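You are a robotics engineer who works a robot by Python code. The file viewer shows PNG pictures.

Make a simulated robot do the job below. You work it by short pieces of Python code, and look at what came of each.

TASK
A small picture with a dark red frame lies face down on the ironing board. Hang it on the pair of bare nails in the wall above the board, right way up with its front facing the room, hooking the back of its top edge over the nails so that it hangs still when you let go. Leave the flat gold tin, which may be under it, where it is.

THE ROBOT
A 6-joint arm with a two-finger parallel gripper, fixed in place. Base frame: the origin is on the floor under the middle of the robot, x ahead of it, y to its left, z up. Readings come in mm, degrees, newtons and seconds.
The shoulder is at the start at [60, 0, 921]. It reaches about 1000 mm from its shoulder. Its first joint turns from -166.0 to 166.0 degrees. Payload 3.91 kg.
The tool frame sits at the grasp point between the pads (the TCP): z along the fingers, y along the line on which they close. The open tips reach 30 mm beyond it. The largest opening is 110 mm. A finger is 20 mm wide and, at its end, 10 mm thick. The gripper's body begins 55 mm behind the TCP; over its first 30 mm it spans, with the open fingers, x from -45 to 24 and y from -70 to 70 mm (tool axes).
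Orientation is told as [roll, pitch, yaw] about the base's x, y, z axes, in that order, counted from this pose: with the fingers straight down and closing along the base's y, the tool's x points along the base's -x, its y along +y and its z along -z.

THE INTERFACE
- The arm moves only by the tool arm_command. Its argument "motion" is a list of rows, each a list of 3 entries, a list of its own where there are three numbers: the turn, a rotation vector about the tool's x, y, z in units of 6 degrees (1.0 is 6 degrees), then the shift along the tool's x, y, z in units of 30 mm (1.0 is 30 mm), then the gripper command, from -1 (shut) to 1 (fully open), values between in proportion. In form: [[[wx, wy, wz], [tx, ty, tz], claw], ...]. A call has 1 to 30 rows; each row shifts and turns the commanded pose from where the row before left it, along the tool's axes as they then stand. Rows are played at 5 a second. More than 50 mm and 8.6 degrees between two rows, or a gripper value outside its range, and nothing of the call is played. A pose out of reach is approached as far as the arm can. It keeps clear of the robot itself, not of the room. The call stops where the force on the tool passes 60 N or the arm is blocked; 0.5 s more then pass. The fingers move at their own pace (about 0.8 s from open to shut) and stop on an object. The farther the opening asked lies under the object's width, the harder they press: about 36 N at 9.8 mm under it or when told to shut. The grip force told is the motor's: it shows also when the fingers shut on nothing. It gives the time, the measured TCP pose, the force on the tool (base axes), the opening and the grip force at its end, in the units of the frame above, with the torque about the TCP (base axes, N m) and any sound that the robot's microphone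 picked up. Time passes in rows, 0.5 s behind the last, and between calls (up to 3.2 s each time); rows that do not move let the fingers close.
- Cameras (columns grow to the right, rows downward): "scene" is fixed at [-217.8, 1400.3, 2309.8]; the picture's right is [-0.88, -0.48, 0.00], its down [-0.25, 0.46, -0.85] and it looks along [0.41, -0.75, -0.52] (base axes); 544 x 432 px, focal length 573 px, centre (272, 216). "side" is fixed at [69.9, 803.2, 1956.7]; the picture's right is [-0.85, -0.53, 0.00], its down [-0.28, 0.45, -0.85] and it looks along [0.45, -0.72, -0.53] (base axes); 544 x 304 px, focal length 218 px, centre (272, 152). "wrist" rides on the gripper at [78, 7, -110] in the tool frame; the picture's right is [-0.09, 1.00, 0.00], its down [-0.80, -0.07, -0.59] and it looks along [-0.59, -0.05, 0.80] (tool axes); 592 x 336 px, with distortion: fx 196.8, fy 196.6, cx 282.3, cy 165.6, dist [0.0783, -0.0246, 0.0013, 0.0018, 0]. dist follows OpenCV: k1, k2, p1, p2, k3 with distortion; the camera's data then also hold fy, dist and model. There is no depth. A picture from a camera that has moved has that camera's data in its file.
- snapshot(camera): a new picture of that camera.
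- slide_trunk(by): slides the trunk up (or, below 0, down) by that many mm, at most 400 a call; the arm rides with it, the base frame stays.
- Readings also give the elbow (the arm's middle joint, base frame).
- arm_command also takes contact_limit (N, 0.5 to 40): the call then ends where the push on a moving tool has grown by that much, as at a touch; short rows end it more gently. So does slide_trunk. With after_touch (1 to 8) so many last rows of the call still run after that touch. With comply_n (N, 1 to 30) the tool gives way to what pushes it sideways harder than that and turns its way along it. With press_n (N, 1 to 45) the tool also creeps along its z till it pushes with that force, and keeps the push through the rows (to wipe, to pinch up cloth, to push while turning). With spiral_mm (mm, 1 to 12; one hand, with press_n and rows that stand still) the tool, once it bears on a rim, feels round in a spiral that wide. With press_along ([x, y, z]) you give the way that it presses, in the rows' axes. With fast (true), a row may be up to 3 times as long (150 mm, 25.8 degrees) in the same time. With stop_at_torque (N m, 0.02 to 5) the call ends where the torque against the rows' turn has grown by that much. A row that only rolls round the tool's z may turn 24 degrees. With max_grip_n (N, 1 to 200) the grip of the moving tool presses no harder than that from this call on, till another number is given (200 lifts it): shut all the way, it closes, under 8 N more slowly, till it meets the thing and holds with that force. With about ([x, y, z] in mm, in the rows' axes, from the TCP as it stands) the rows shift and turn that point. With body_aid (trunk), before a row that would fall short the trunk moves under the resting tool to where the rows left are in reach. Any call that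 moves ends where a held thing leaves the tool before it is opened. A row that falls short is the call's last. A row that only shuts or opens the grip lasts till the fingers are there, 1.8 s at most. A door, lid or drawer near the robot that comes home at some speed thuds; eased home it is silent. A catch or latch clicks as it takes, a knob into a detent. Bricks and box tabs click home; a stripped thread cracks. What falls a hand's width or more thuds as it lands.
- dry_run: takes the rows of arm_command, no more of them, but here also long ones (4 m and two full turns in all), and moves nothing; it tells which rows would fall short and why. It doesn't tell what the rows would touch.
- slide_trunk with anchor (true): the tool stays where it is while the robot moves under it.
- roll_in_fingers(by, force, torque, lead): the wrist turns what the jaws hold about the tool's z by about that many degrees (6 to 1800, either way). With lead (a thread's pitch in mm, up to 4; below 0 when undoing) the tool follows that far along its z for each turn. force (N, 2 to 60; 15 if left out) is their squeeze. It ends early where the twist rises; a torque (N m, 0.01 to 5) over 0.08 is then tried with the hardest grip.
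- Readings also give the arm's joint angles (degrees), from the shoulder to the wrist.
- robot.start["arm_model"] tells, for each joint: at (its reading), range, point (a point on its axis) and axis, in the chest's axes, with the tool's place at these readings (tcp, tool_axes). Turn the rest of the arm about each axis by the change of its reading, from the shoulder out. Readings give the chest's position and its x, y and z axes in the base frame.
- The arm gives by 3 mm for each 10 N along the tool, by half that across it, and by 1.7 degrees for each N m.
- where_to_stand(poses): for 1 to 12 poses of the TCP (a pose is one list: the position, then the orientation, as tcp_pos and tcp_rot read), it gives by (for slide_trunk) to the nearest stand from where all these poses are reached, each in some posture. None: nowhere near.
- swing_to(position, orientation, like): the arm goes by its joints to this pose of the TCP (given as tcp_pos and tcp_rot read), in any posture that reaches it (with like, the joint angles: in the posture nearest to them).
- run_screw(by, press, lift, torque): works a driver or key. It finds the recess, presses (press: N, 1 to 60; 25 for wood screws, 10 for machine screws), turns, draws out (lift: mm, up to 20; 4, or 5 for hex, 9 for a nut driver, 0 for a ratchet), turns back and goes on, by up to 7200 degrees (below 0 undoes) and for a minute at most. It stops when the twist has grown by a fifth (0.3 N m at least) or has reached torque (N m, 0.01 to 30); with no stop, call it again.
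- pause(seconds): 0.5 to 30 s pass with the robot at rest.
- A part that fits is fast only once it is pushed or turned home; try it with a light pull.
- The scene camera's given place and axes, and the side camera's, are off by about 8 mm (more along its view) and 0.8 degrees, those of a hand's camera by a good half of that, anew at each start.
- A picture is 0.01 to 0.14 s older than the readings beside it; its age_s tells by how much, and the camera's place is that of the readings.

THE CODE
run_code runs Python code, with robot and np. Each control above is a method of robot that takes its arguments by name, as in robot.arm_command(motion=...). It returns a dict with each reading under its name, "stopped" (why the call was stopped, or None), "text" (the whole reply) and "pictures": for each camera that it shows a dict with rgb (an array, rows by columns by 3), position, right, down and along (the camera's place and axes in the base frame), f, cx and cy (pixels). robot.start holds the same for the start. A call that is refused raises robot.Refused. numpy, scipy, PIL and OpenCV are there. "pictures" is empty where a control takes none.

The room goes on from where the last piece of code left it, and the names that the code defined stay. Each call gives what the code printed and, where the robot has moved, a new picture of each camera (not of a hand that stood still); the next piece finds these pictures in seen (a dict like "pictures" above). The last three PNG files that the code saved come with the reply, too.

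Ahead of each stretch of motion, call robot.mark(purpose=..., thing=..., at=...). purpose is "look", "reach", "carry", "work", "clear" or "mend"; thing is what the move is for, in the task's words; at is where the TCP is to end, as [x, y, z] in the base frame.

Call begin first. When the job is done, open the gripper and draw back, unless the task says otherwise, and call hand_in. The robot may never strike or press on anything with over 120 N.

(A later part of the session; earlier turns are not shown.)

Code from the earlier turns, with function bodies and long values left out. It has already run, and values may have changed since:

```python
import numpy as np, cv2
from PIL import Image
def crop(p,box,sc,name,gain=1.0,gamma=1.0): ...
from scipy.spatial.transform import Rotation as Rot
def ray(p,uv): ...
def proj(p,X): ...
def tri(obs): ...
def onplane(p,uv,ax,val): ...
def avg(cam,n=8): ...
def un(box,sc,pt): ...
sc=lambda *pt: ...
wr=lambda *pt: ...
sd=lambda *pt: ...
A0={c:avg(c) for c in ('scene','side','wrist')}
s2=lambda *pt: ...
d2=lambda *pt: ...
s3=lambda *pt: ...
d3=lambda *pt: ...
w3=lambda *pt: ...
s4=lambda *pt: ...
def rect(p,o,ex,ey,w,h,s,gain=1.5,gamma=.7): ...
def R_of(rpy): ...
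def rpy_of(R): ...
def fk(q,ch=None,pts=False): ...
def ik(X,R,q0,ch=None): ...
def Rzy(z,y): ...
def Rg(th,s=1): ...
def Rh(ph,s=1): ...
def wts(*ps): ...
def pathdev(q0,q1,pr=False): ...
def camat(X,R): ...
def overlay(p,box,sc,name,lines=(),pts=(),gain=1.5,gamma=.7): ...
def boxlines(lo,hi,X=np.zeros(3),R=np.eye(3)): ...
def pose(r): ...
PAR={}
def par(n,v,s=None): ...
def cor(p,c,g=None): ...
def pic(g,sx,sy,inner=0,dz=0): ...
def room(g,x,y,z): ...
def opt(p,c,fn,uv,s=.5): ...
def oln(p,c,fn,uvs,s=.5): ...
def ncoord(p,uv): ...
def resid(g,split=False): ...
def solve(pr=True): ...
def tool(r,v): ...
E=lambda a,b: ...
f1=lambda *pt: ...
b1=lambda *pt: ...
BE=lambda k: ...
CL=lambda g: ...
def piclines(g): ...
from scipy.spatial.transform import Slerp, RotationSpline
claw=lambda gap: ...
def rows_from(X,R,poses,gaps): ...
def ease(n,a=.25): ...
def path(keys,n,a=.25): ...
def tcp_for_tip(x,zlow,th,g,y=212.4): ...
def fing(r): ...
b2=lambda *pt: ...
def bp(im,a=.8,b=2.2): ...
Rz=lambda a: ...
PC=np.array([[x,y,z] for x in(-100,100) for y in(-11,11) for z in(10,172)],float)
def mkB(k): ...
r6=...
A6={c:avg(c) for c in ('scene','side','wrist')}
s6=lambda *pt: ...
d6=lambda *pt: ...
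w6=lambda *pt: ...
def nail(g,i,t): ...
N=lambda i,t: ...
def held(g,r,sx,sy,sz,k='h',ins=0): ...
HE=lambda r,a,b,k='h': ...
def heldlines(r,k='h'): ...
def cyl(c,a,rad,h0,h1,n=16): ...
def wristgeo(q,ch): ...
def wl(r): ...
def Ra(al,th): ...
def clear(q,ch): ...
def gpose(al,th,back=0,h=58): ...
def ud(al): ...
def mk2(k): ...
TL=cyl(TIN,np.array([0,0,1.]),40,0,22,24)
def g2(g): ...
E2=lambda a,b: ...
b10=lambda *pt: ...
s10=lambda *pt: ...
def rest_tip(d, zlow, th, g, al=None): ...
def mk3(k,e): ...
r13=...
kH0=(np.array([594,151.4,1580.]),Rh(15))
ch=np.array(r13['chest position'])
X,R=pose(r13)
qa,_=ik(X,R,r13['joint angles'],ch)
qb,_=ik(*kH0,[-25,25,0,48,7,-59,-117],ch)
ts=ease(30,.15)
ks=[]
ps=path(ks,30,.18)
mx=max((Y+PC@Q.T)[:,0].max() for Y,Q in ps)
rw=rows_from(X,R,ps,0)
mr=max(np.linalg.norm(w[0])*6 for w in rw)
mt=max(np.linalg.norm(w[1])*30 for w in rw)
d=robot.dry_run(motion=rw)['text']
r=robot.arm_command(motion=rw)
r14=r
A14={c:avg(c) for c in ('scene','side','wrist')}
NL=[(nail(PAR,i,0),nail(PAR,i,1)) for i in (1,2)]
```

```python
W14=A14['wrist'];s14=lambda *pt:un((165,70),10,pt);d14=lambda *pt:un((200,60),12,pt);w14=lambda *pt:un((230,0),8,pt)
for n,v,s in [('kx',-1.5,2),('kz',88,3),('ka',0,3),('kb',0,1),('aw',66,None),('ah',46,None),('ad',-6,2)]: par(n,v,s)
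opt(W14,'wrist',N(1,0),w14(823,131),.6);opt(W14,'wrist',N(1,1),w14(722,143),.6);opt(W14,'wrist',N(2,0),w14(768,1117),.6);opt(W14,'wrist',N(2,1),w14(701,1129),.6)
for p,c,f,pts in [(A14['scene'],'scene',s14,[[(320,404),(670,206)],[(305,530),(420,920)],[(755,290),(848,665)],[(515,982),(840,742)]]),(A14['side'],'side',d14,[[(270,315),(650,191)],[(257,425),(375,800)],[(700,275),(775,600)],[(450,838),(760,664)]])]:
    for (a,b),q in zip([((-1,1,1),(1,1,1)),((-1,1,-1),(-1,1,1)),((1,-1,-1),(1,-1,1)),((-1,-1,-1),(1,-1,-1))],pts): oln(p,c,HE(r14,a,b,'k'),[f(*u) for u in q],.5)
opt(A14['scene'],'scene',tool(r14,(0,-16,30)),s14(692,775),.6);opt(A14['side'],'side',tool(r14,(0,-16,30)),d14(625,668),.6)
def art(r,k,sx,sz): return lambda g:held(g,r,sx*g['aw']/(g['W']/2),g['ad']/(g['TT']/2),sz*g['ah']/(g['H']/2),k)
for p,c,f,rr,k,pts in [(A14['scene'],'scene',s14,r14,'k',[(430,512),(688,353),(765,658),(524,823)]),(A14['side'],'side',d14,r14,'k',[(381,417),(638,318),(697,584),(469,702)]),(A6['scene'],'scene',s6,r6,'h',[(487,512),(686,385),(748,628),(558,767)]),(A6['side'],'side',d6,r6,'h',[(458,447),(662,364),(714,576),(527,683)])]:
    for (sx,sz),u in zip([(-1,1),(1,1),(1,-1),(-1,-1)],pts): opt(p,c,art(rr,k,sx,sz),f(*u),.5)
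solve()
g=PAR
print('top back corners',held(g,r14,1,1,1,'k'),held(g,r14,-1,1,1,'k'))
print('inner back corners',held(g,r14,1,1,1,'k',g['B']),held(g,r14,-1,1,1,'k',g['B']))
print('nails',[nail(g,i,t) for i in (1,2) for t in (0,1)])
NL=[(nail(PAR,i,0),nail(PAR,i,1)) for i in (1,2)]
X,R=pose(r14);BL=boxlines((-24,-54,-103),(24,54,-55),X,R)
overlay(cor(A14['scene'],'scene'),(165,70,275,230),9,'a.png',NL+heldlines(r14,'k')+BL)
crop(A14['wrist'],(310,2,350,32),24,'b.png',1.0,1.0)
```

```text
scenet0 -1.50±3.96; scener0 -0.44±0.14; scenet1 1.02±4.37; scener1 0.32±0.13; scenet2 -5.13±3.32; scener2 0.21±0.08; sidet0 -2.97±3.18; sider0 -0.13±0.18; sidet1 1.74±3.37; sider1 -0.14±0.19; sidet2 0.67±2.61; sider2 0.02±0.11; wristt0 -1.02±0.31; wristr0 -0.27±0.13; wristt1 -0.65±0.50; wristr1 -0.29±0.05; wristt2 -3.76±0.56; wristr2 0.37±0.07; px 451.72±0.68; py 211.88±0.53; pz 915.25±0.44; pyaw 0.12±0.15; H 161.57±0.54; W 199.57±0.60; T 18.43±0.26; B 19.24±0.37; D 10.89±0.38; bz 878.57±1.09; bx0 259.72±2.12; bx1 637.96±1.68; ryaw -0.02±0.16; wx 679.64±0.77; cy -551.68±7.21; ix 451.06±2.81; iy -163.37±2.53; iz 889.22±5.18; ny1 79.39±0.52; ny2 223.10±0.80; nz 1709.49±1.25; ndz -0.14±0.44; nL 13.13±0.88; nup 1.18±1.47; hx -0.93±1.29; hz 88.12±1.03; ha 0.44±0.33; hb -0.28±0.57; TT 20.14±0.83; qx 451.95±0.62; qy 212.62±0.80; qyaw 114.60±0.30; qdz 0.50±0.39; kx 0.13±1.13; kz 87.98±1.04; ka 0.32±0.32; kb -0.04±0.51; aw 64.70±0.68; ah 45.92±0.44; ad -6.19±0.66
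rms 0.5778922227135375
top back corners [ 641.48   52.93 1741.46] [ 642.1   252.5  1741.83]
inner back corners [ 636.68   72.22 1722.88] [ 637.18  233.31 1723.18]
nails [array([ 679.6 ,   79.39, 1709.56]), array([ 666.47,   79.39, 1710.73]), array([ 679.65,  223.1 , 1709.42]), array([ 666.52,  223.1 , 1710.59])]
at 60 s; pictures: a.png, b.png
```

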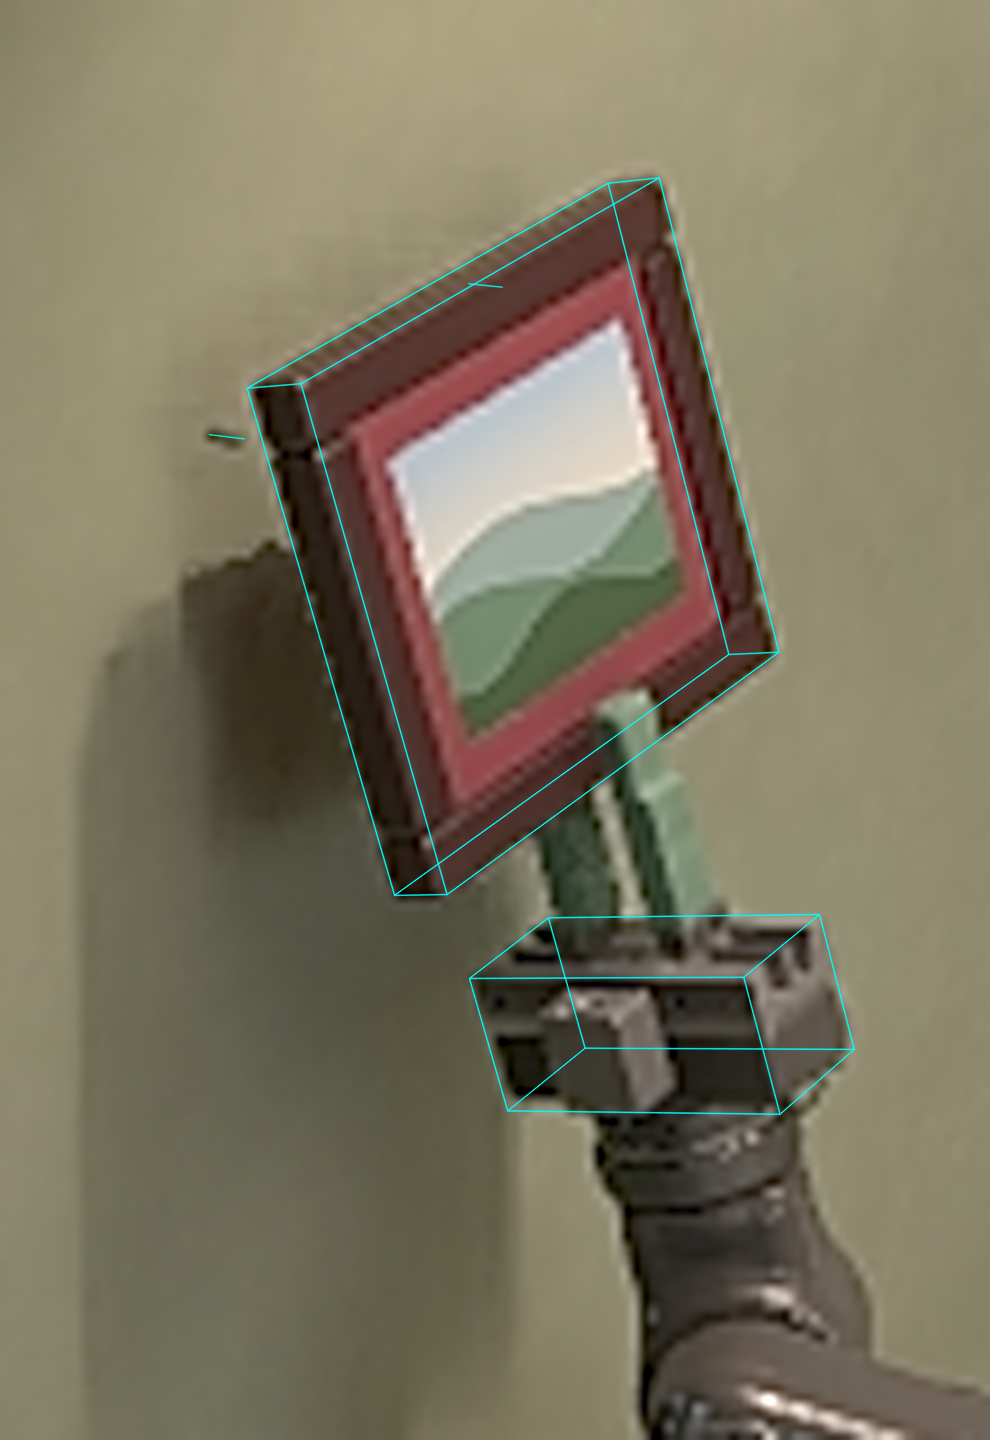

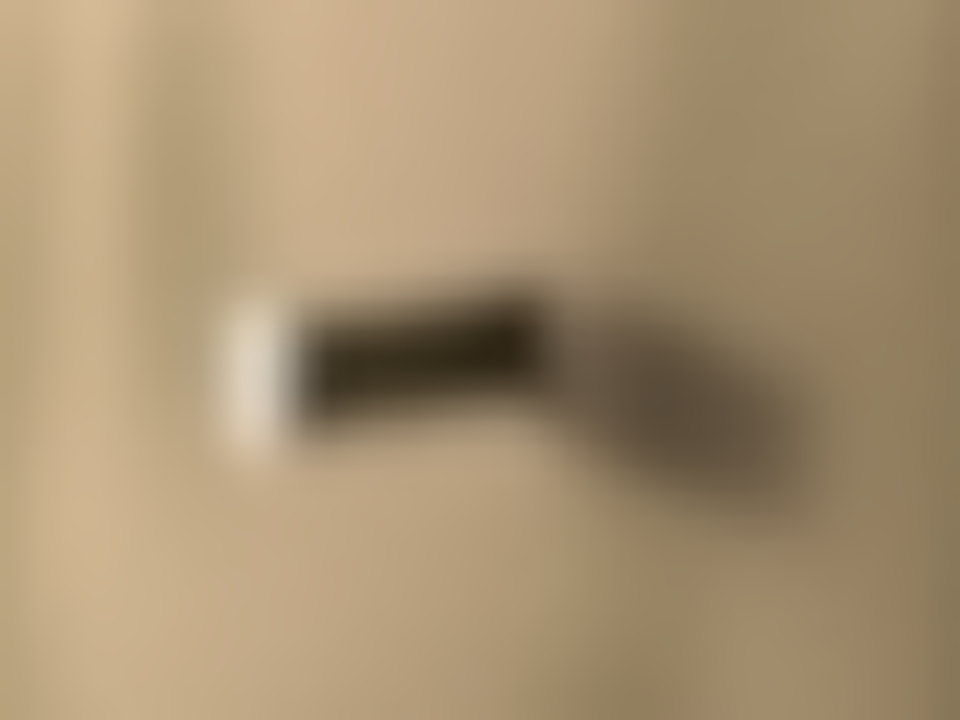

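```python
g=PAR;X,R=pose(r14)
TOP=R.T@(held(g,r14,0,1,1,'k')-X);print(TOP)
RH=Rh(14)@Rot.from_rotvec(np.radians([0,-g['ka'],0])).as_matrix()
yc=(g['ny1']+g['ny2'])/2
top0=X+R@TOP;gap0=g['wx']-top0[0]
sl=Slerp([0,1],Rot.from_matrix([R,RH]));ps=[]
for i,d in enumerate([33,28,23,18,13,9,6,4,2.7,1.5,.5,-.5,-1.5,-2.5]):
    t=min(1,(i+1)/4);Q=sl(t).as_matrix()
    ps.append((np.array([g['wx']-d,top0[1]+(yc-top0[1])*t,top0[2]-1*t])-Q@TOP,Q))
robot.mark(purpose="carry",thing="small picture onto the pair of nails",at=[629,151,1570])
r=robot.arm_command(motion=rows_from(X,R,ps,0),contact_limit=1.5);print(r['text']);r15=r
print('top back corners',held(g,r,1,1,1,'k'),held(g,r,-1,1,1,'k'))
A15={c:avg(c) for c in ('scene','side','wrist')}
overlay(cor(A15['scene'],'scene'),(160,70,270,200),10,'a.png',NL+heldlines(r,'k'))
overlay(cor(A15['wrist'],'wrist'),(220,0,480,260),5,'c.png',pts=[p for l in NL for p in l],gain=2.2)
```

```text
[  0.96  10.18 168.75]
clock: 63.3
tcp_pos: [629.8, 150.3, 1579.6]
tcp_rot: [-165.9, 0.1, 90.1]
wrist_force: [-0.5, -1.1, -1.7]
wrist_torque: [-0.01, -0.13, 0.05]
finger_gap: 20.6
finger_force: 35.3
joint angles: [-23.0, 30.8, 0.0, 39.7, 6.3, -57.8, -115.6]
elbow: [223.0, 68.3, 1314.1]
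joints allow a turn about the tool's z of: [280.0, -50.0]
trunk travel left (down, up): [-336.0, 204.0]
chest position: [1.3, 1.0, 921.8]
chest axes: [[1.0, 0.0, -0.0011], [0.0, 1.0, -0.0006], [0.0011, 0.0006, 1.0]]
stopped in row 14: the force on the tool changed by as much as was asked; the commanded pose now lies on the row's line, as far along as the tool got
top back corners [ 680.83   49.93 1740.43] [ 680.75  249.5  1741.15]
at 63 s; pictures: scene, wrist, side, a.png, c.png
```

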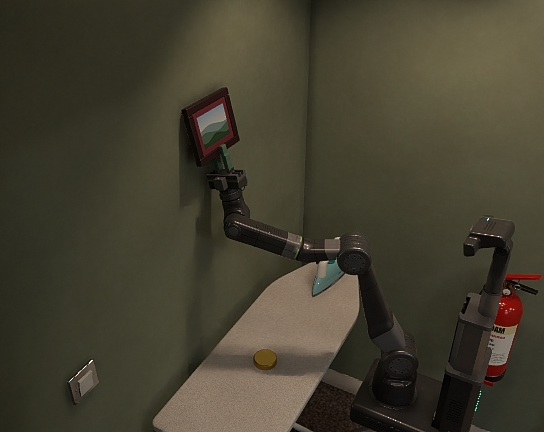

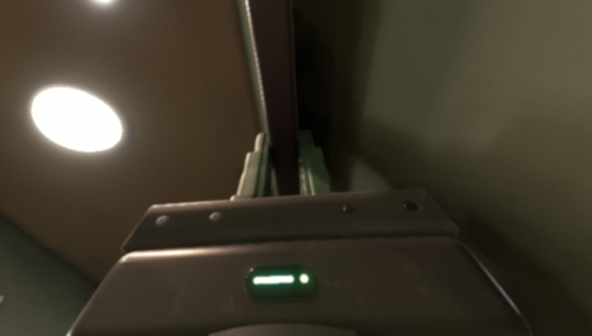

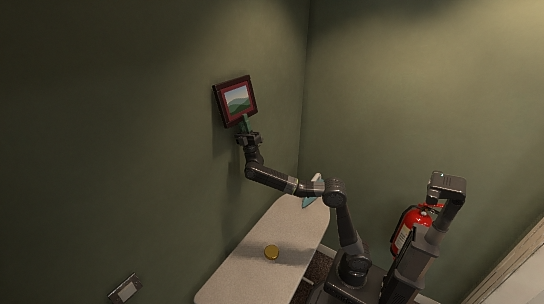

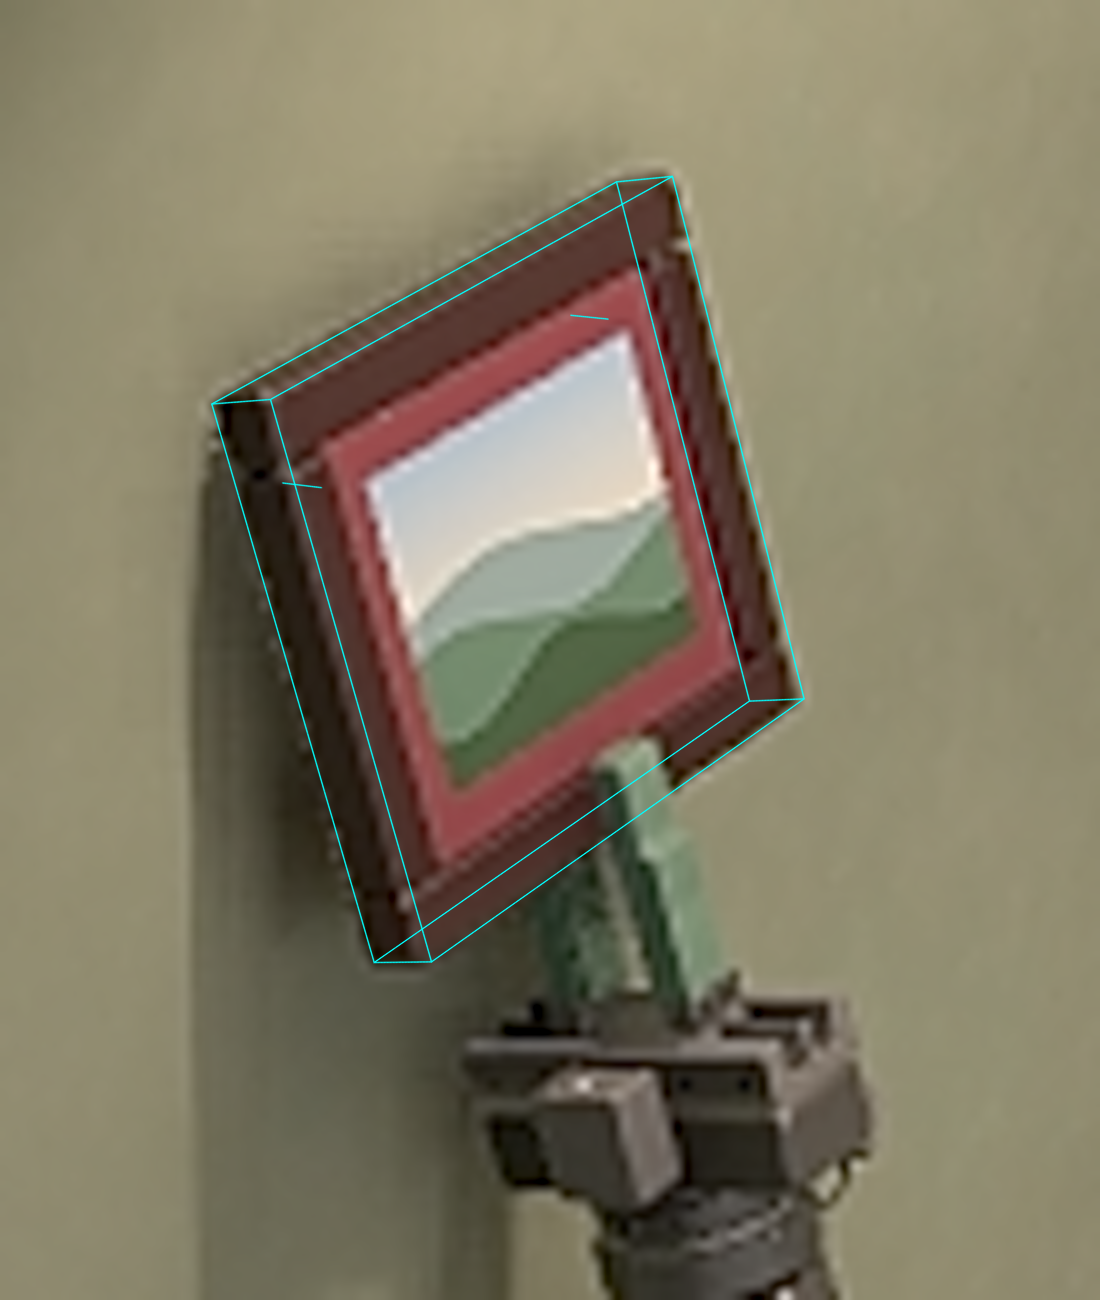

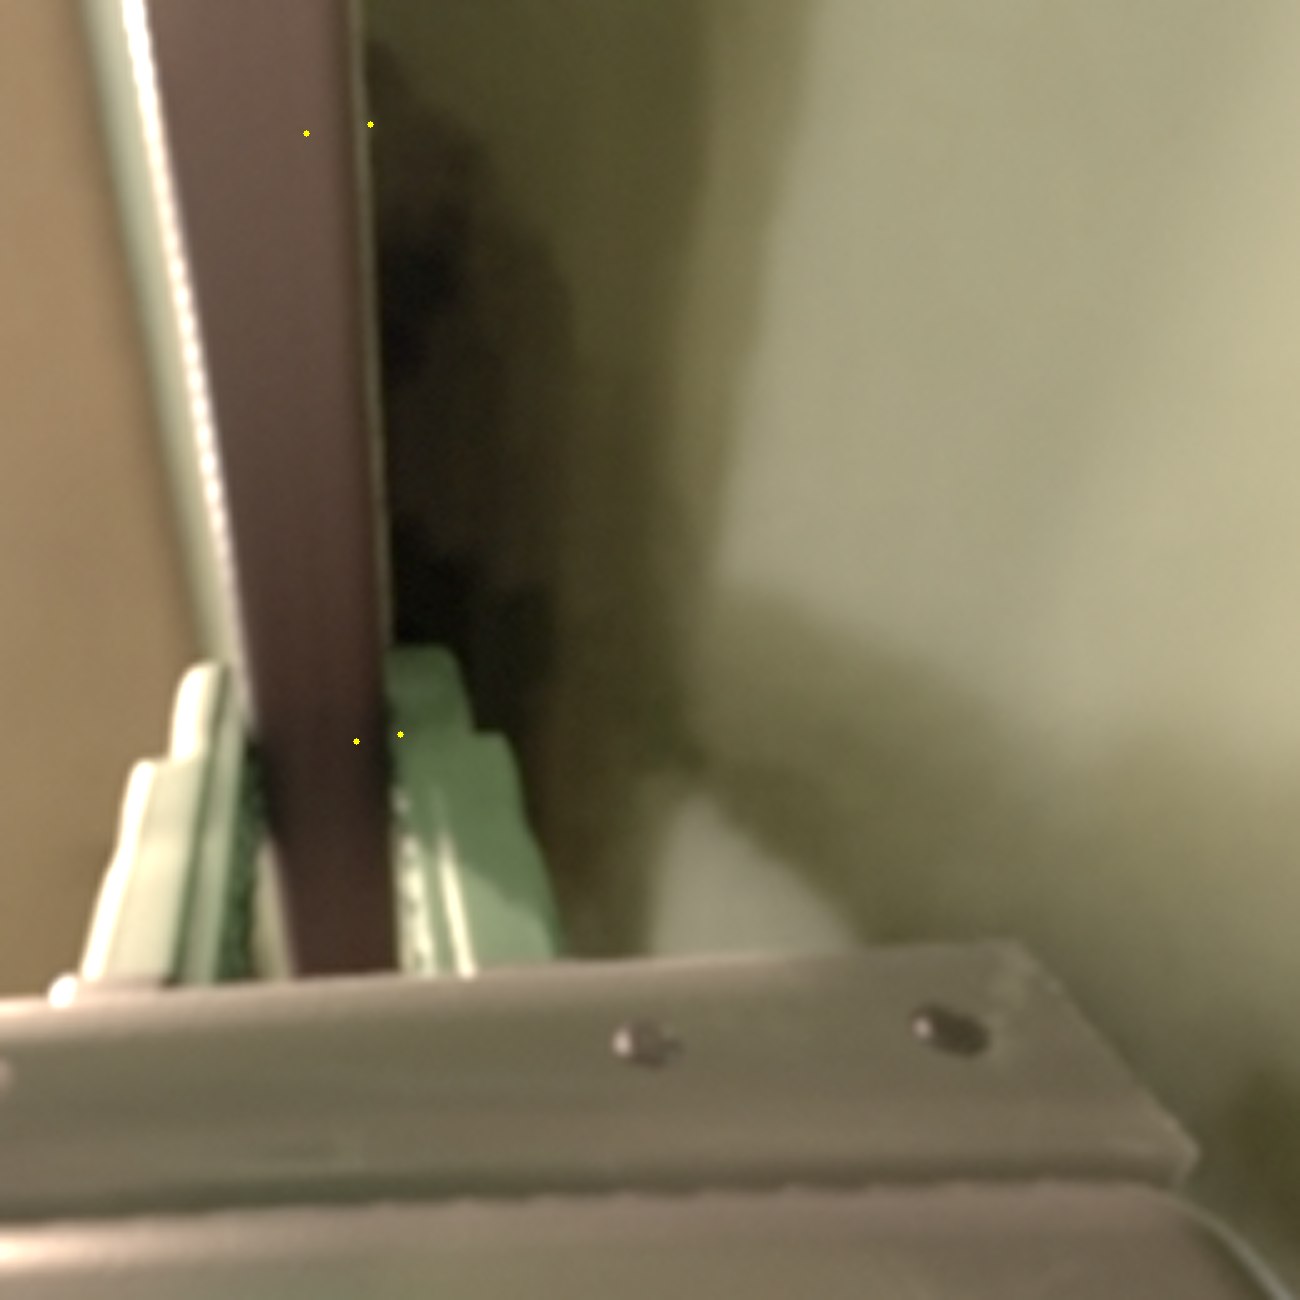

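```python
X,R=pose(r15)
ds=[2,4,5.5,7,8,9,10,11,12,13,14,15,16]
ps=[(X+[0,min(1,d/4)*1.0,-d],R) for d in ds]
r=robot.arm_command(motion=rows_from(X,R,ps,0),contact_limit=3.5);print(r['text']);r16=r
print('inner back corners',held(g,r,1,1,1,'k',g['B']),held(g,r,-1,1,1,'k',g['B']))
print('top back corners',held(g,r,1,1,1,'k'),held(g,r,-1,1,1,'k'))
A16={c:avg(c) for c in ('scene','side','wrist')}
overlay(cor(A16['scene'],'scene'),(160,70,270,200),10,'a.png',NL+heldlines(r,'k'))
```

```text
clock: 66.0
tcp_pos: [629.4, 151.5, 1569.8]
tcp_rot: [-165.7, 0.4, 90.3]
wrist_force: [-0.6, 0.2, -0.2]
wrist_torque: [-0.09, -0.08, 0.04]
finger_gap: 20.6
finger_force: 35.9
joint angles: [-23.0, 30.3, 0.0, 42.3, 5.9, -59.4, -115.2]
elbow: [221.8, 67.5, 1317.6]
joints allow a turn about the tool's z of: [280.0, -50.0]
trunk travel left (down, up): [-336.0, 204.0]
chest position: [1.3, 0.9, 921.7]
chest axes: [[1.0, 0.0, -0.0011], [0.0, 1.0, -0.0005], [0.0011, 0.0005, 1.0]]
stopped in row 11: the force on the tool changed by as much as was asked; the commanded pose now lies on the row's line, as far along as the tool got
inner back corners [ 676.49   71.34 1712.31] [ 675.87  232.44 1712.04]
top back corners [ 681.33   52.15 1730.98] [ 680.56  251.72 1730.65]
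at 66 s; pictures: scene, wrist, side, a.png
```

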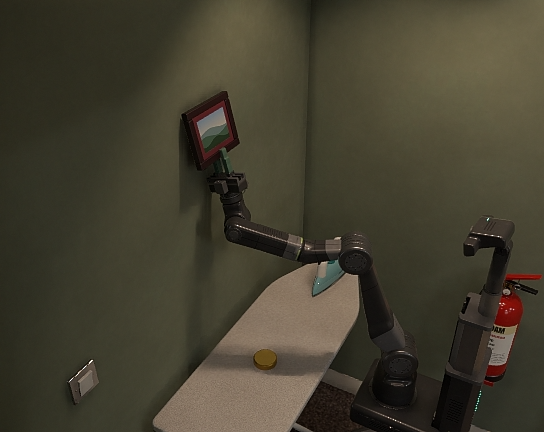

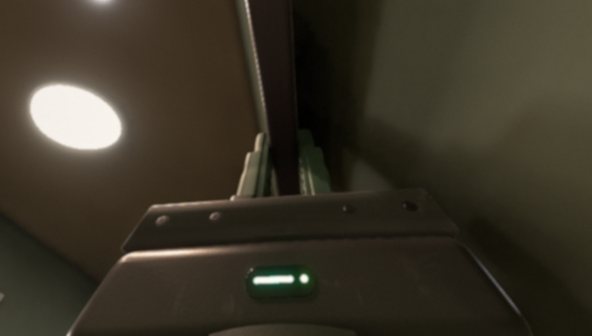

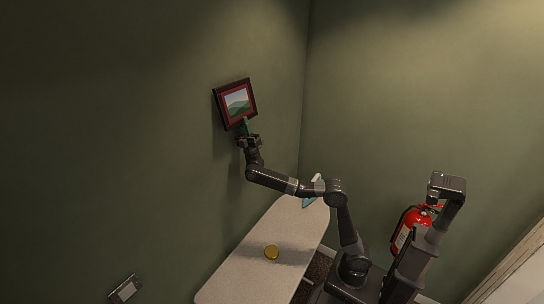

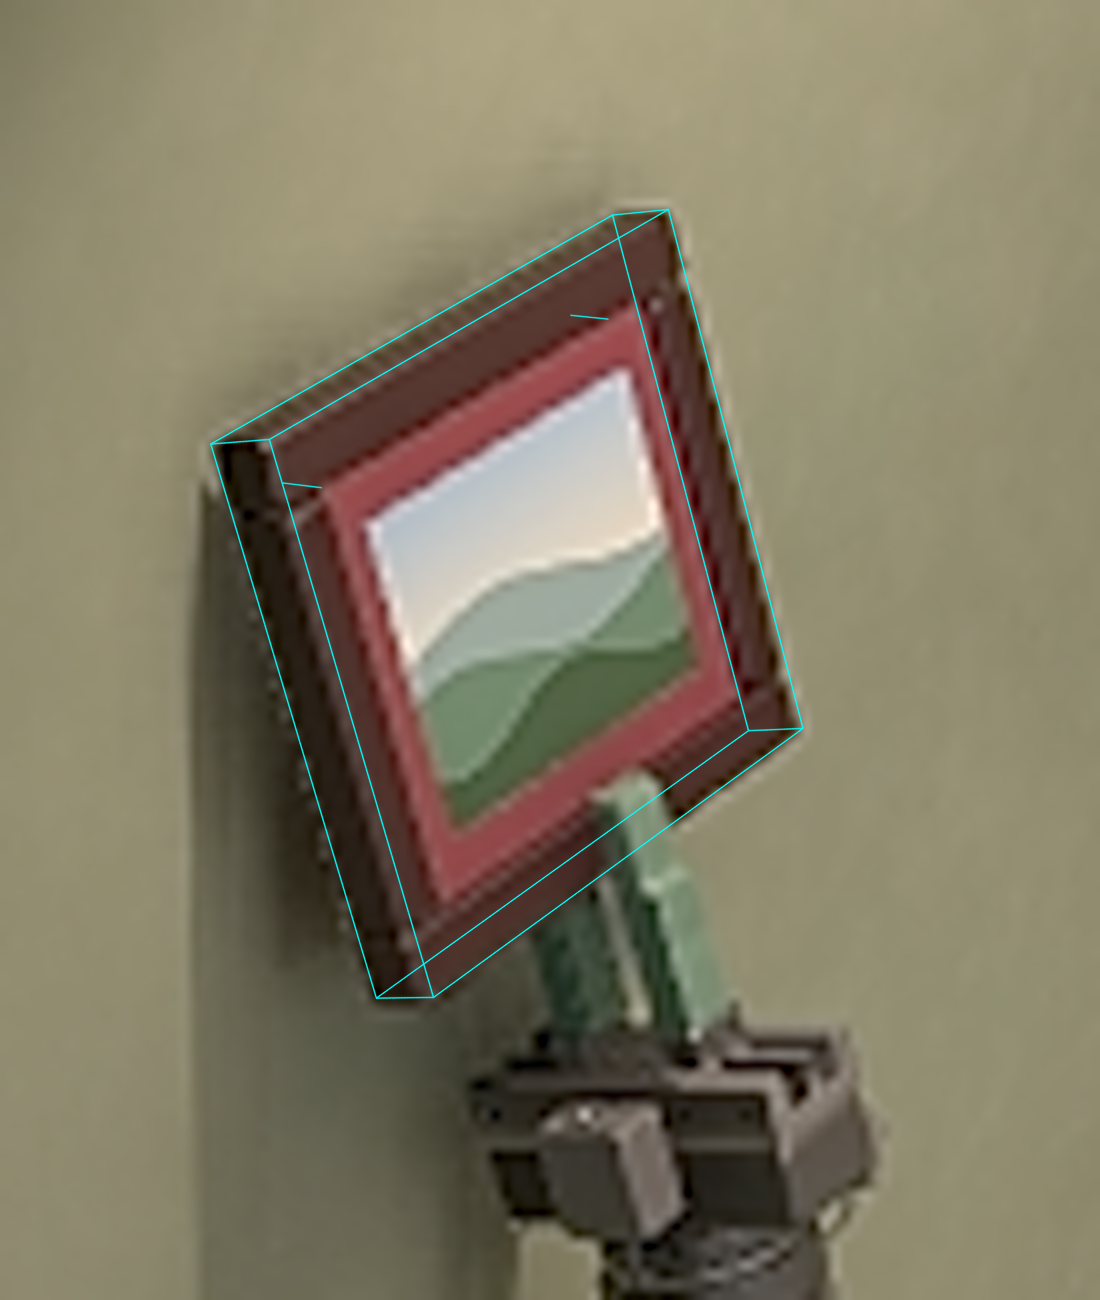

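```python
X,R=pose(r16)
robot.mark(purpose="clear",thing="small picture with a dark red frame",at=[520,151,1440])
gs=[21,26,33,41,49,55,60,63.5]
ps=[(X+[0,0,-.15*i],R) for i in range(len(gs))]
r=robot.arm_command(motion=rows_from(X,R,ps,gs));print(r['text']);r17=r
A17={c:avg(c) for c in ('scene','side','wrist')}
overlay(cor(A17['scene'],'scene'),(160,70,270,200),10,'a.png',NL+heldlines(r16,'k'))
overlay(cor(A17['wrist'],'wrist'),(200,0,480,260),4,'c.png',pts=[p for l in NL for p in l],gain=2.0)
```

```text
clock: 68.7
tcp_pos: [629.6, 150.2, 1569.2]
tcp_rot: [-165.8, 0.4, 90.3]
wrist_force: [0.1, 0.1, 0.2]
wrist_torque: [0.01, 0.01, -0.03]
finger_gap: 63.5
finger_force: 0.1
joint angles: [-22.9, 30.4, 0.0, 42.3, 5.8, -59.7, -115.1]
elbow: [221.8, 67.5, 1317.6]
joints allow a turn about the tool's z of: [280.0, -50.0]
trunk travel left (down, up): [-336.0, 204.0]
chest position: [1.4, 0.9, 921.8]
chest axes: [[1.0, 0.0, -0.0012], [0.0, 1.0, -0.0006], [0.0012, 0.0006, 1.0]]
at 69 s; pictures: scene, wrist, side, a.png, c.png
```

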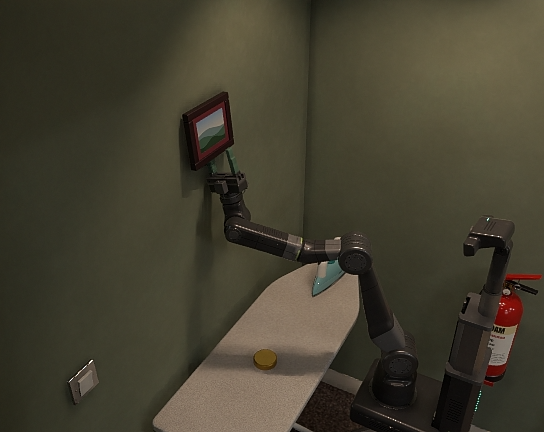

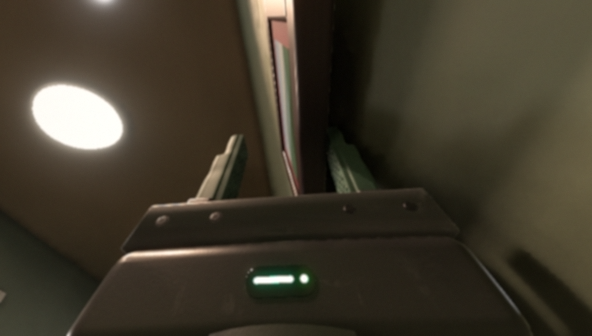

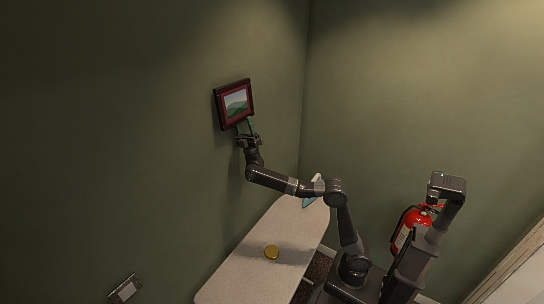

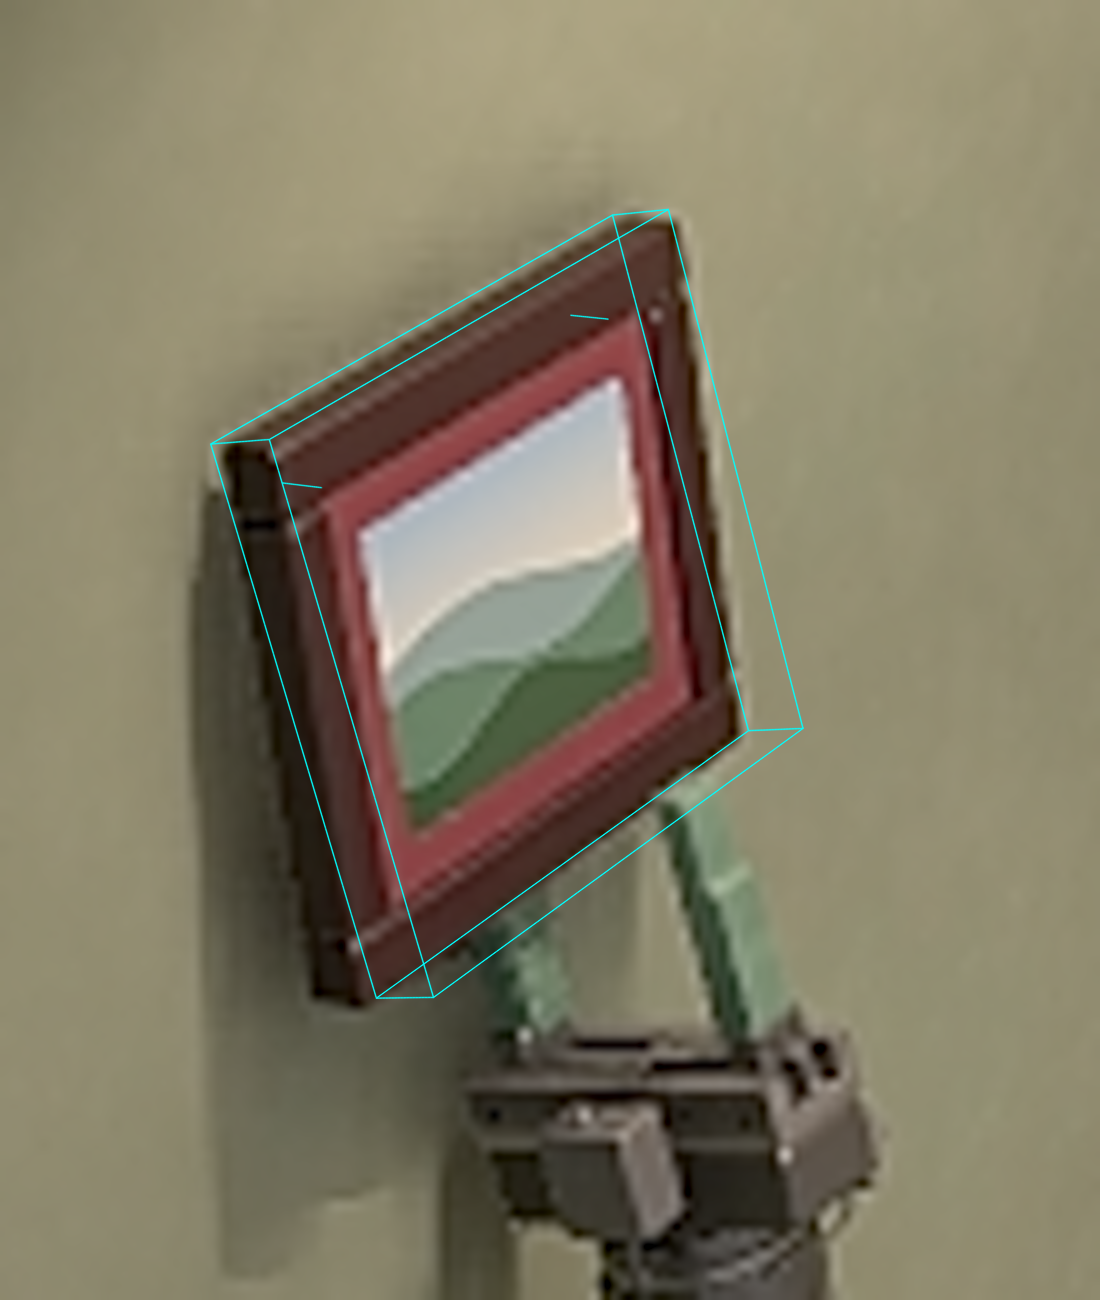

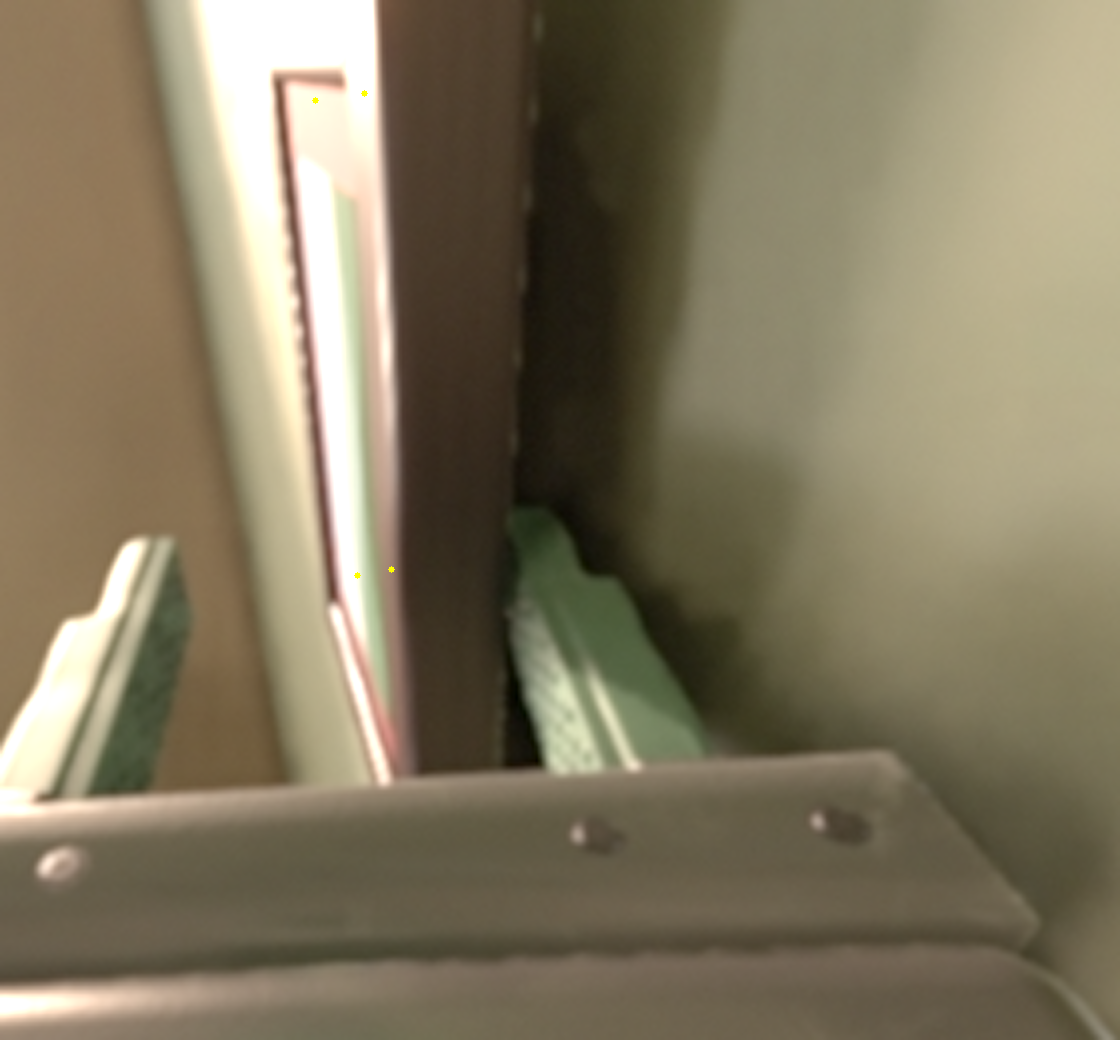

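```python
X,R=pose(r17)
off=[(0,3),(0,7),(0,11),(0,14.5),(0,17),(0,19),(0,21),(0,23),(0,26),(0,32),(3,41),(12,53),(28,67),(48,81),(70,94),(90,104),(104,110),(110,112)]
gs=[63.5]*13+[80,100,110,110,110]
robot.mark(purpose="clear",thing="small picture with a dark red frame",at=(X+[-110,0,-112]).round().tolist())
r=robot.arm_command(motion=rows_from(X,R,[(X+[-a,0,-b],R) for a,b in off],gs));print(r['text']);r18=r
A18={c:avg(c) for c in ('scene','side','wrist')}
rp=robot.pause(seconds=2);print(rp['text'])
A19={c:avg(c) for c in ('scene','side','wrist')}
for c in A18: print(c,np.abs(cv2.GaussianBlur(A18[c]['rgb']-A19[c]['rgb'],(0,0),1)).max())
HL=boxlines((659.3,51,1570.5),(679.6,251,1731.5))
overlay(cor(A19['scene'],'scene'),(160,70,270,200),10,'a.png',NL+HL)
overlay(cor(A19['wrist'],'wrist'),(260,0,460,200),6,'b.png',NL+HL,gain=1.6)
Image.fromarray(np.hstack([overlay(cor(a['scene'],'scene'),(220,225,370,395),5,None,TL) for a in (A0,A19)])).save('c.png')
```

```text
clock: 73.1
tcp_pos: [520.6, 152.0, 1456.6]
tcp_rot: [-165.8, 0.3, 90.2]
wrist_force: [0.2, -0.1, -0.3]
wrist_torque: [-0.03, -0.02, 0.03]
finger_gap: 109.5
finger_force: 0.1
joint angles: [-28.7, 17.0, 0.0, 78.1, 6.5, -82.5, -118.6]
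elbow: [125.3, 36.4, 1348.3]
joints allow a turn about the tool's z of: [290.0, -50.0]
trunk travel left (down, up): [-336.0, 204.0]
chest position: [0.9, 0.9, 921.8]
chest axes: [[1.0, 0.0, -0.0007], [0.0, 1.0, -0.0005], [0.0007, 0.0005, 1.0]]
clock: 75.1
tcp_pos: [520.5, 152.0, 1456.7]
tcp_rot: [-165.8, 0.3, 90.2]
wrist_force: [0.8, 0.0, -0.6]
mean force: [-0.02, 0.13, 0.05]
wrist_torque: [-0.02, 0.0, 0.01]
finger_gap: 109.5
finger_force: 0.0
joint angles: [-28.7, 17.0, 0.0, 78.1, 6.5, -82.5, -118.6]
elbow: [125.3, 36.4, 1348.3]
trunk travel left (down, up): [-336.0, 204.0]
chest position: [0.9, 0.9, 921.8]
chest axes: [[1.0, 0.0, -0.0006], [0.0, 1.0, -0.0005], [0.0006, 0.0005, 1.0]]
scene 29.739555
side 33.686012
wrist 30.194963
at 75 s; pictures: scene, wrist, side, a.png, b.png, c.png
```

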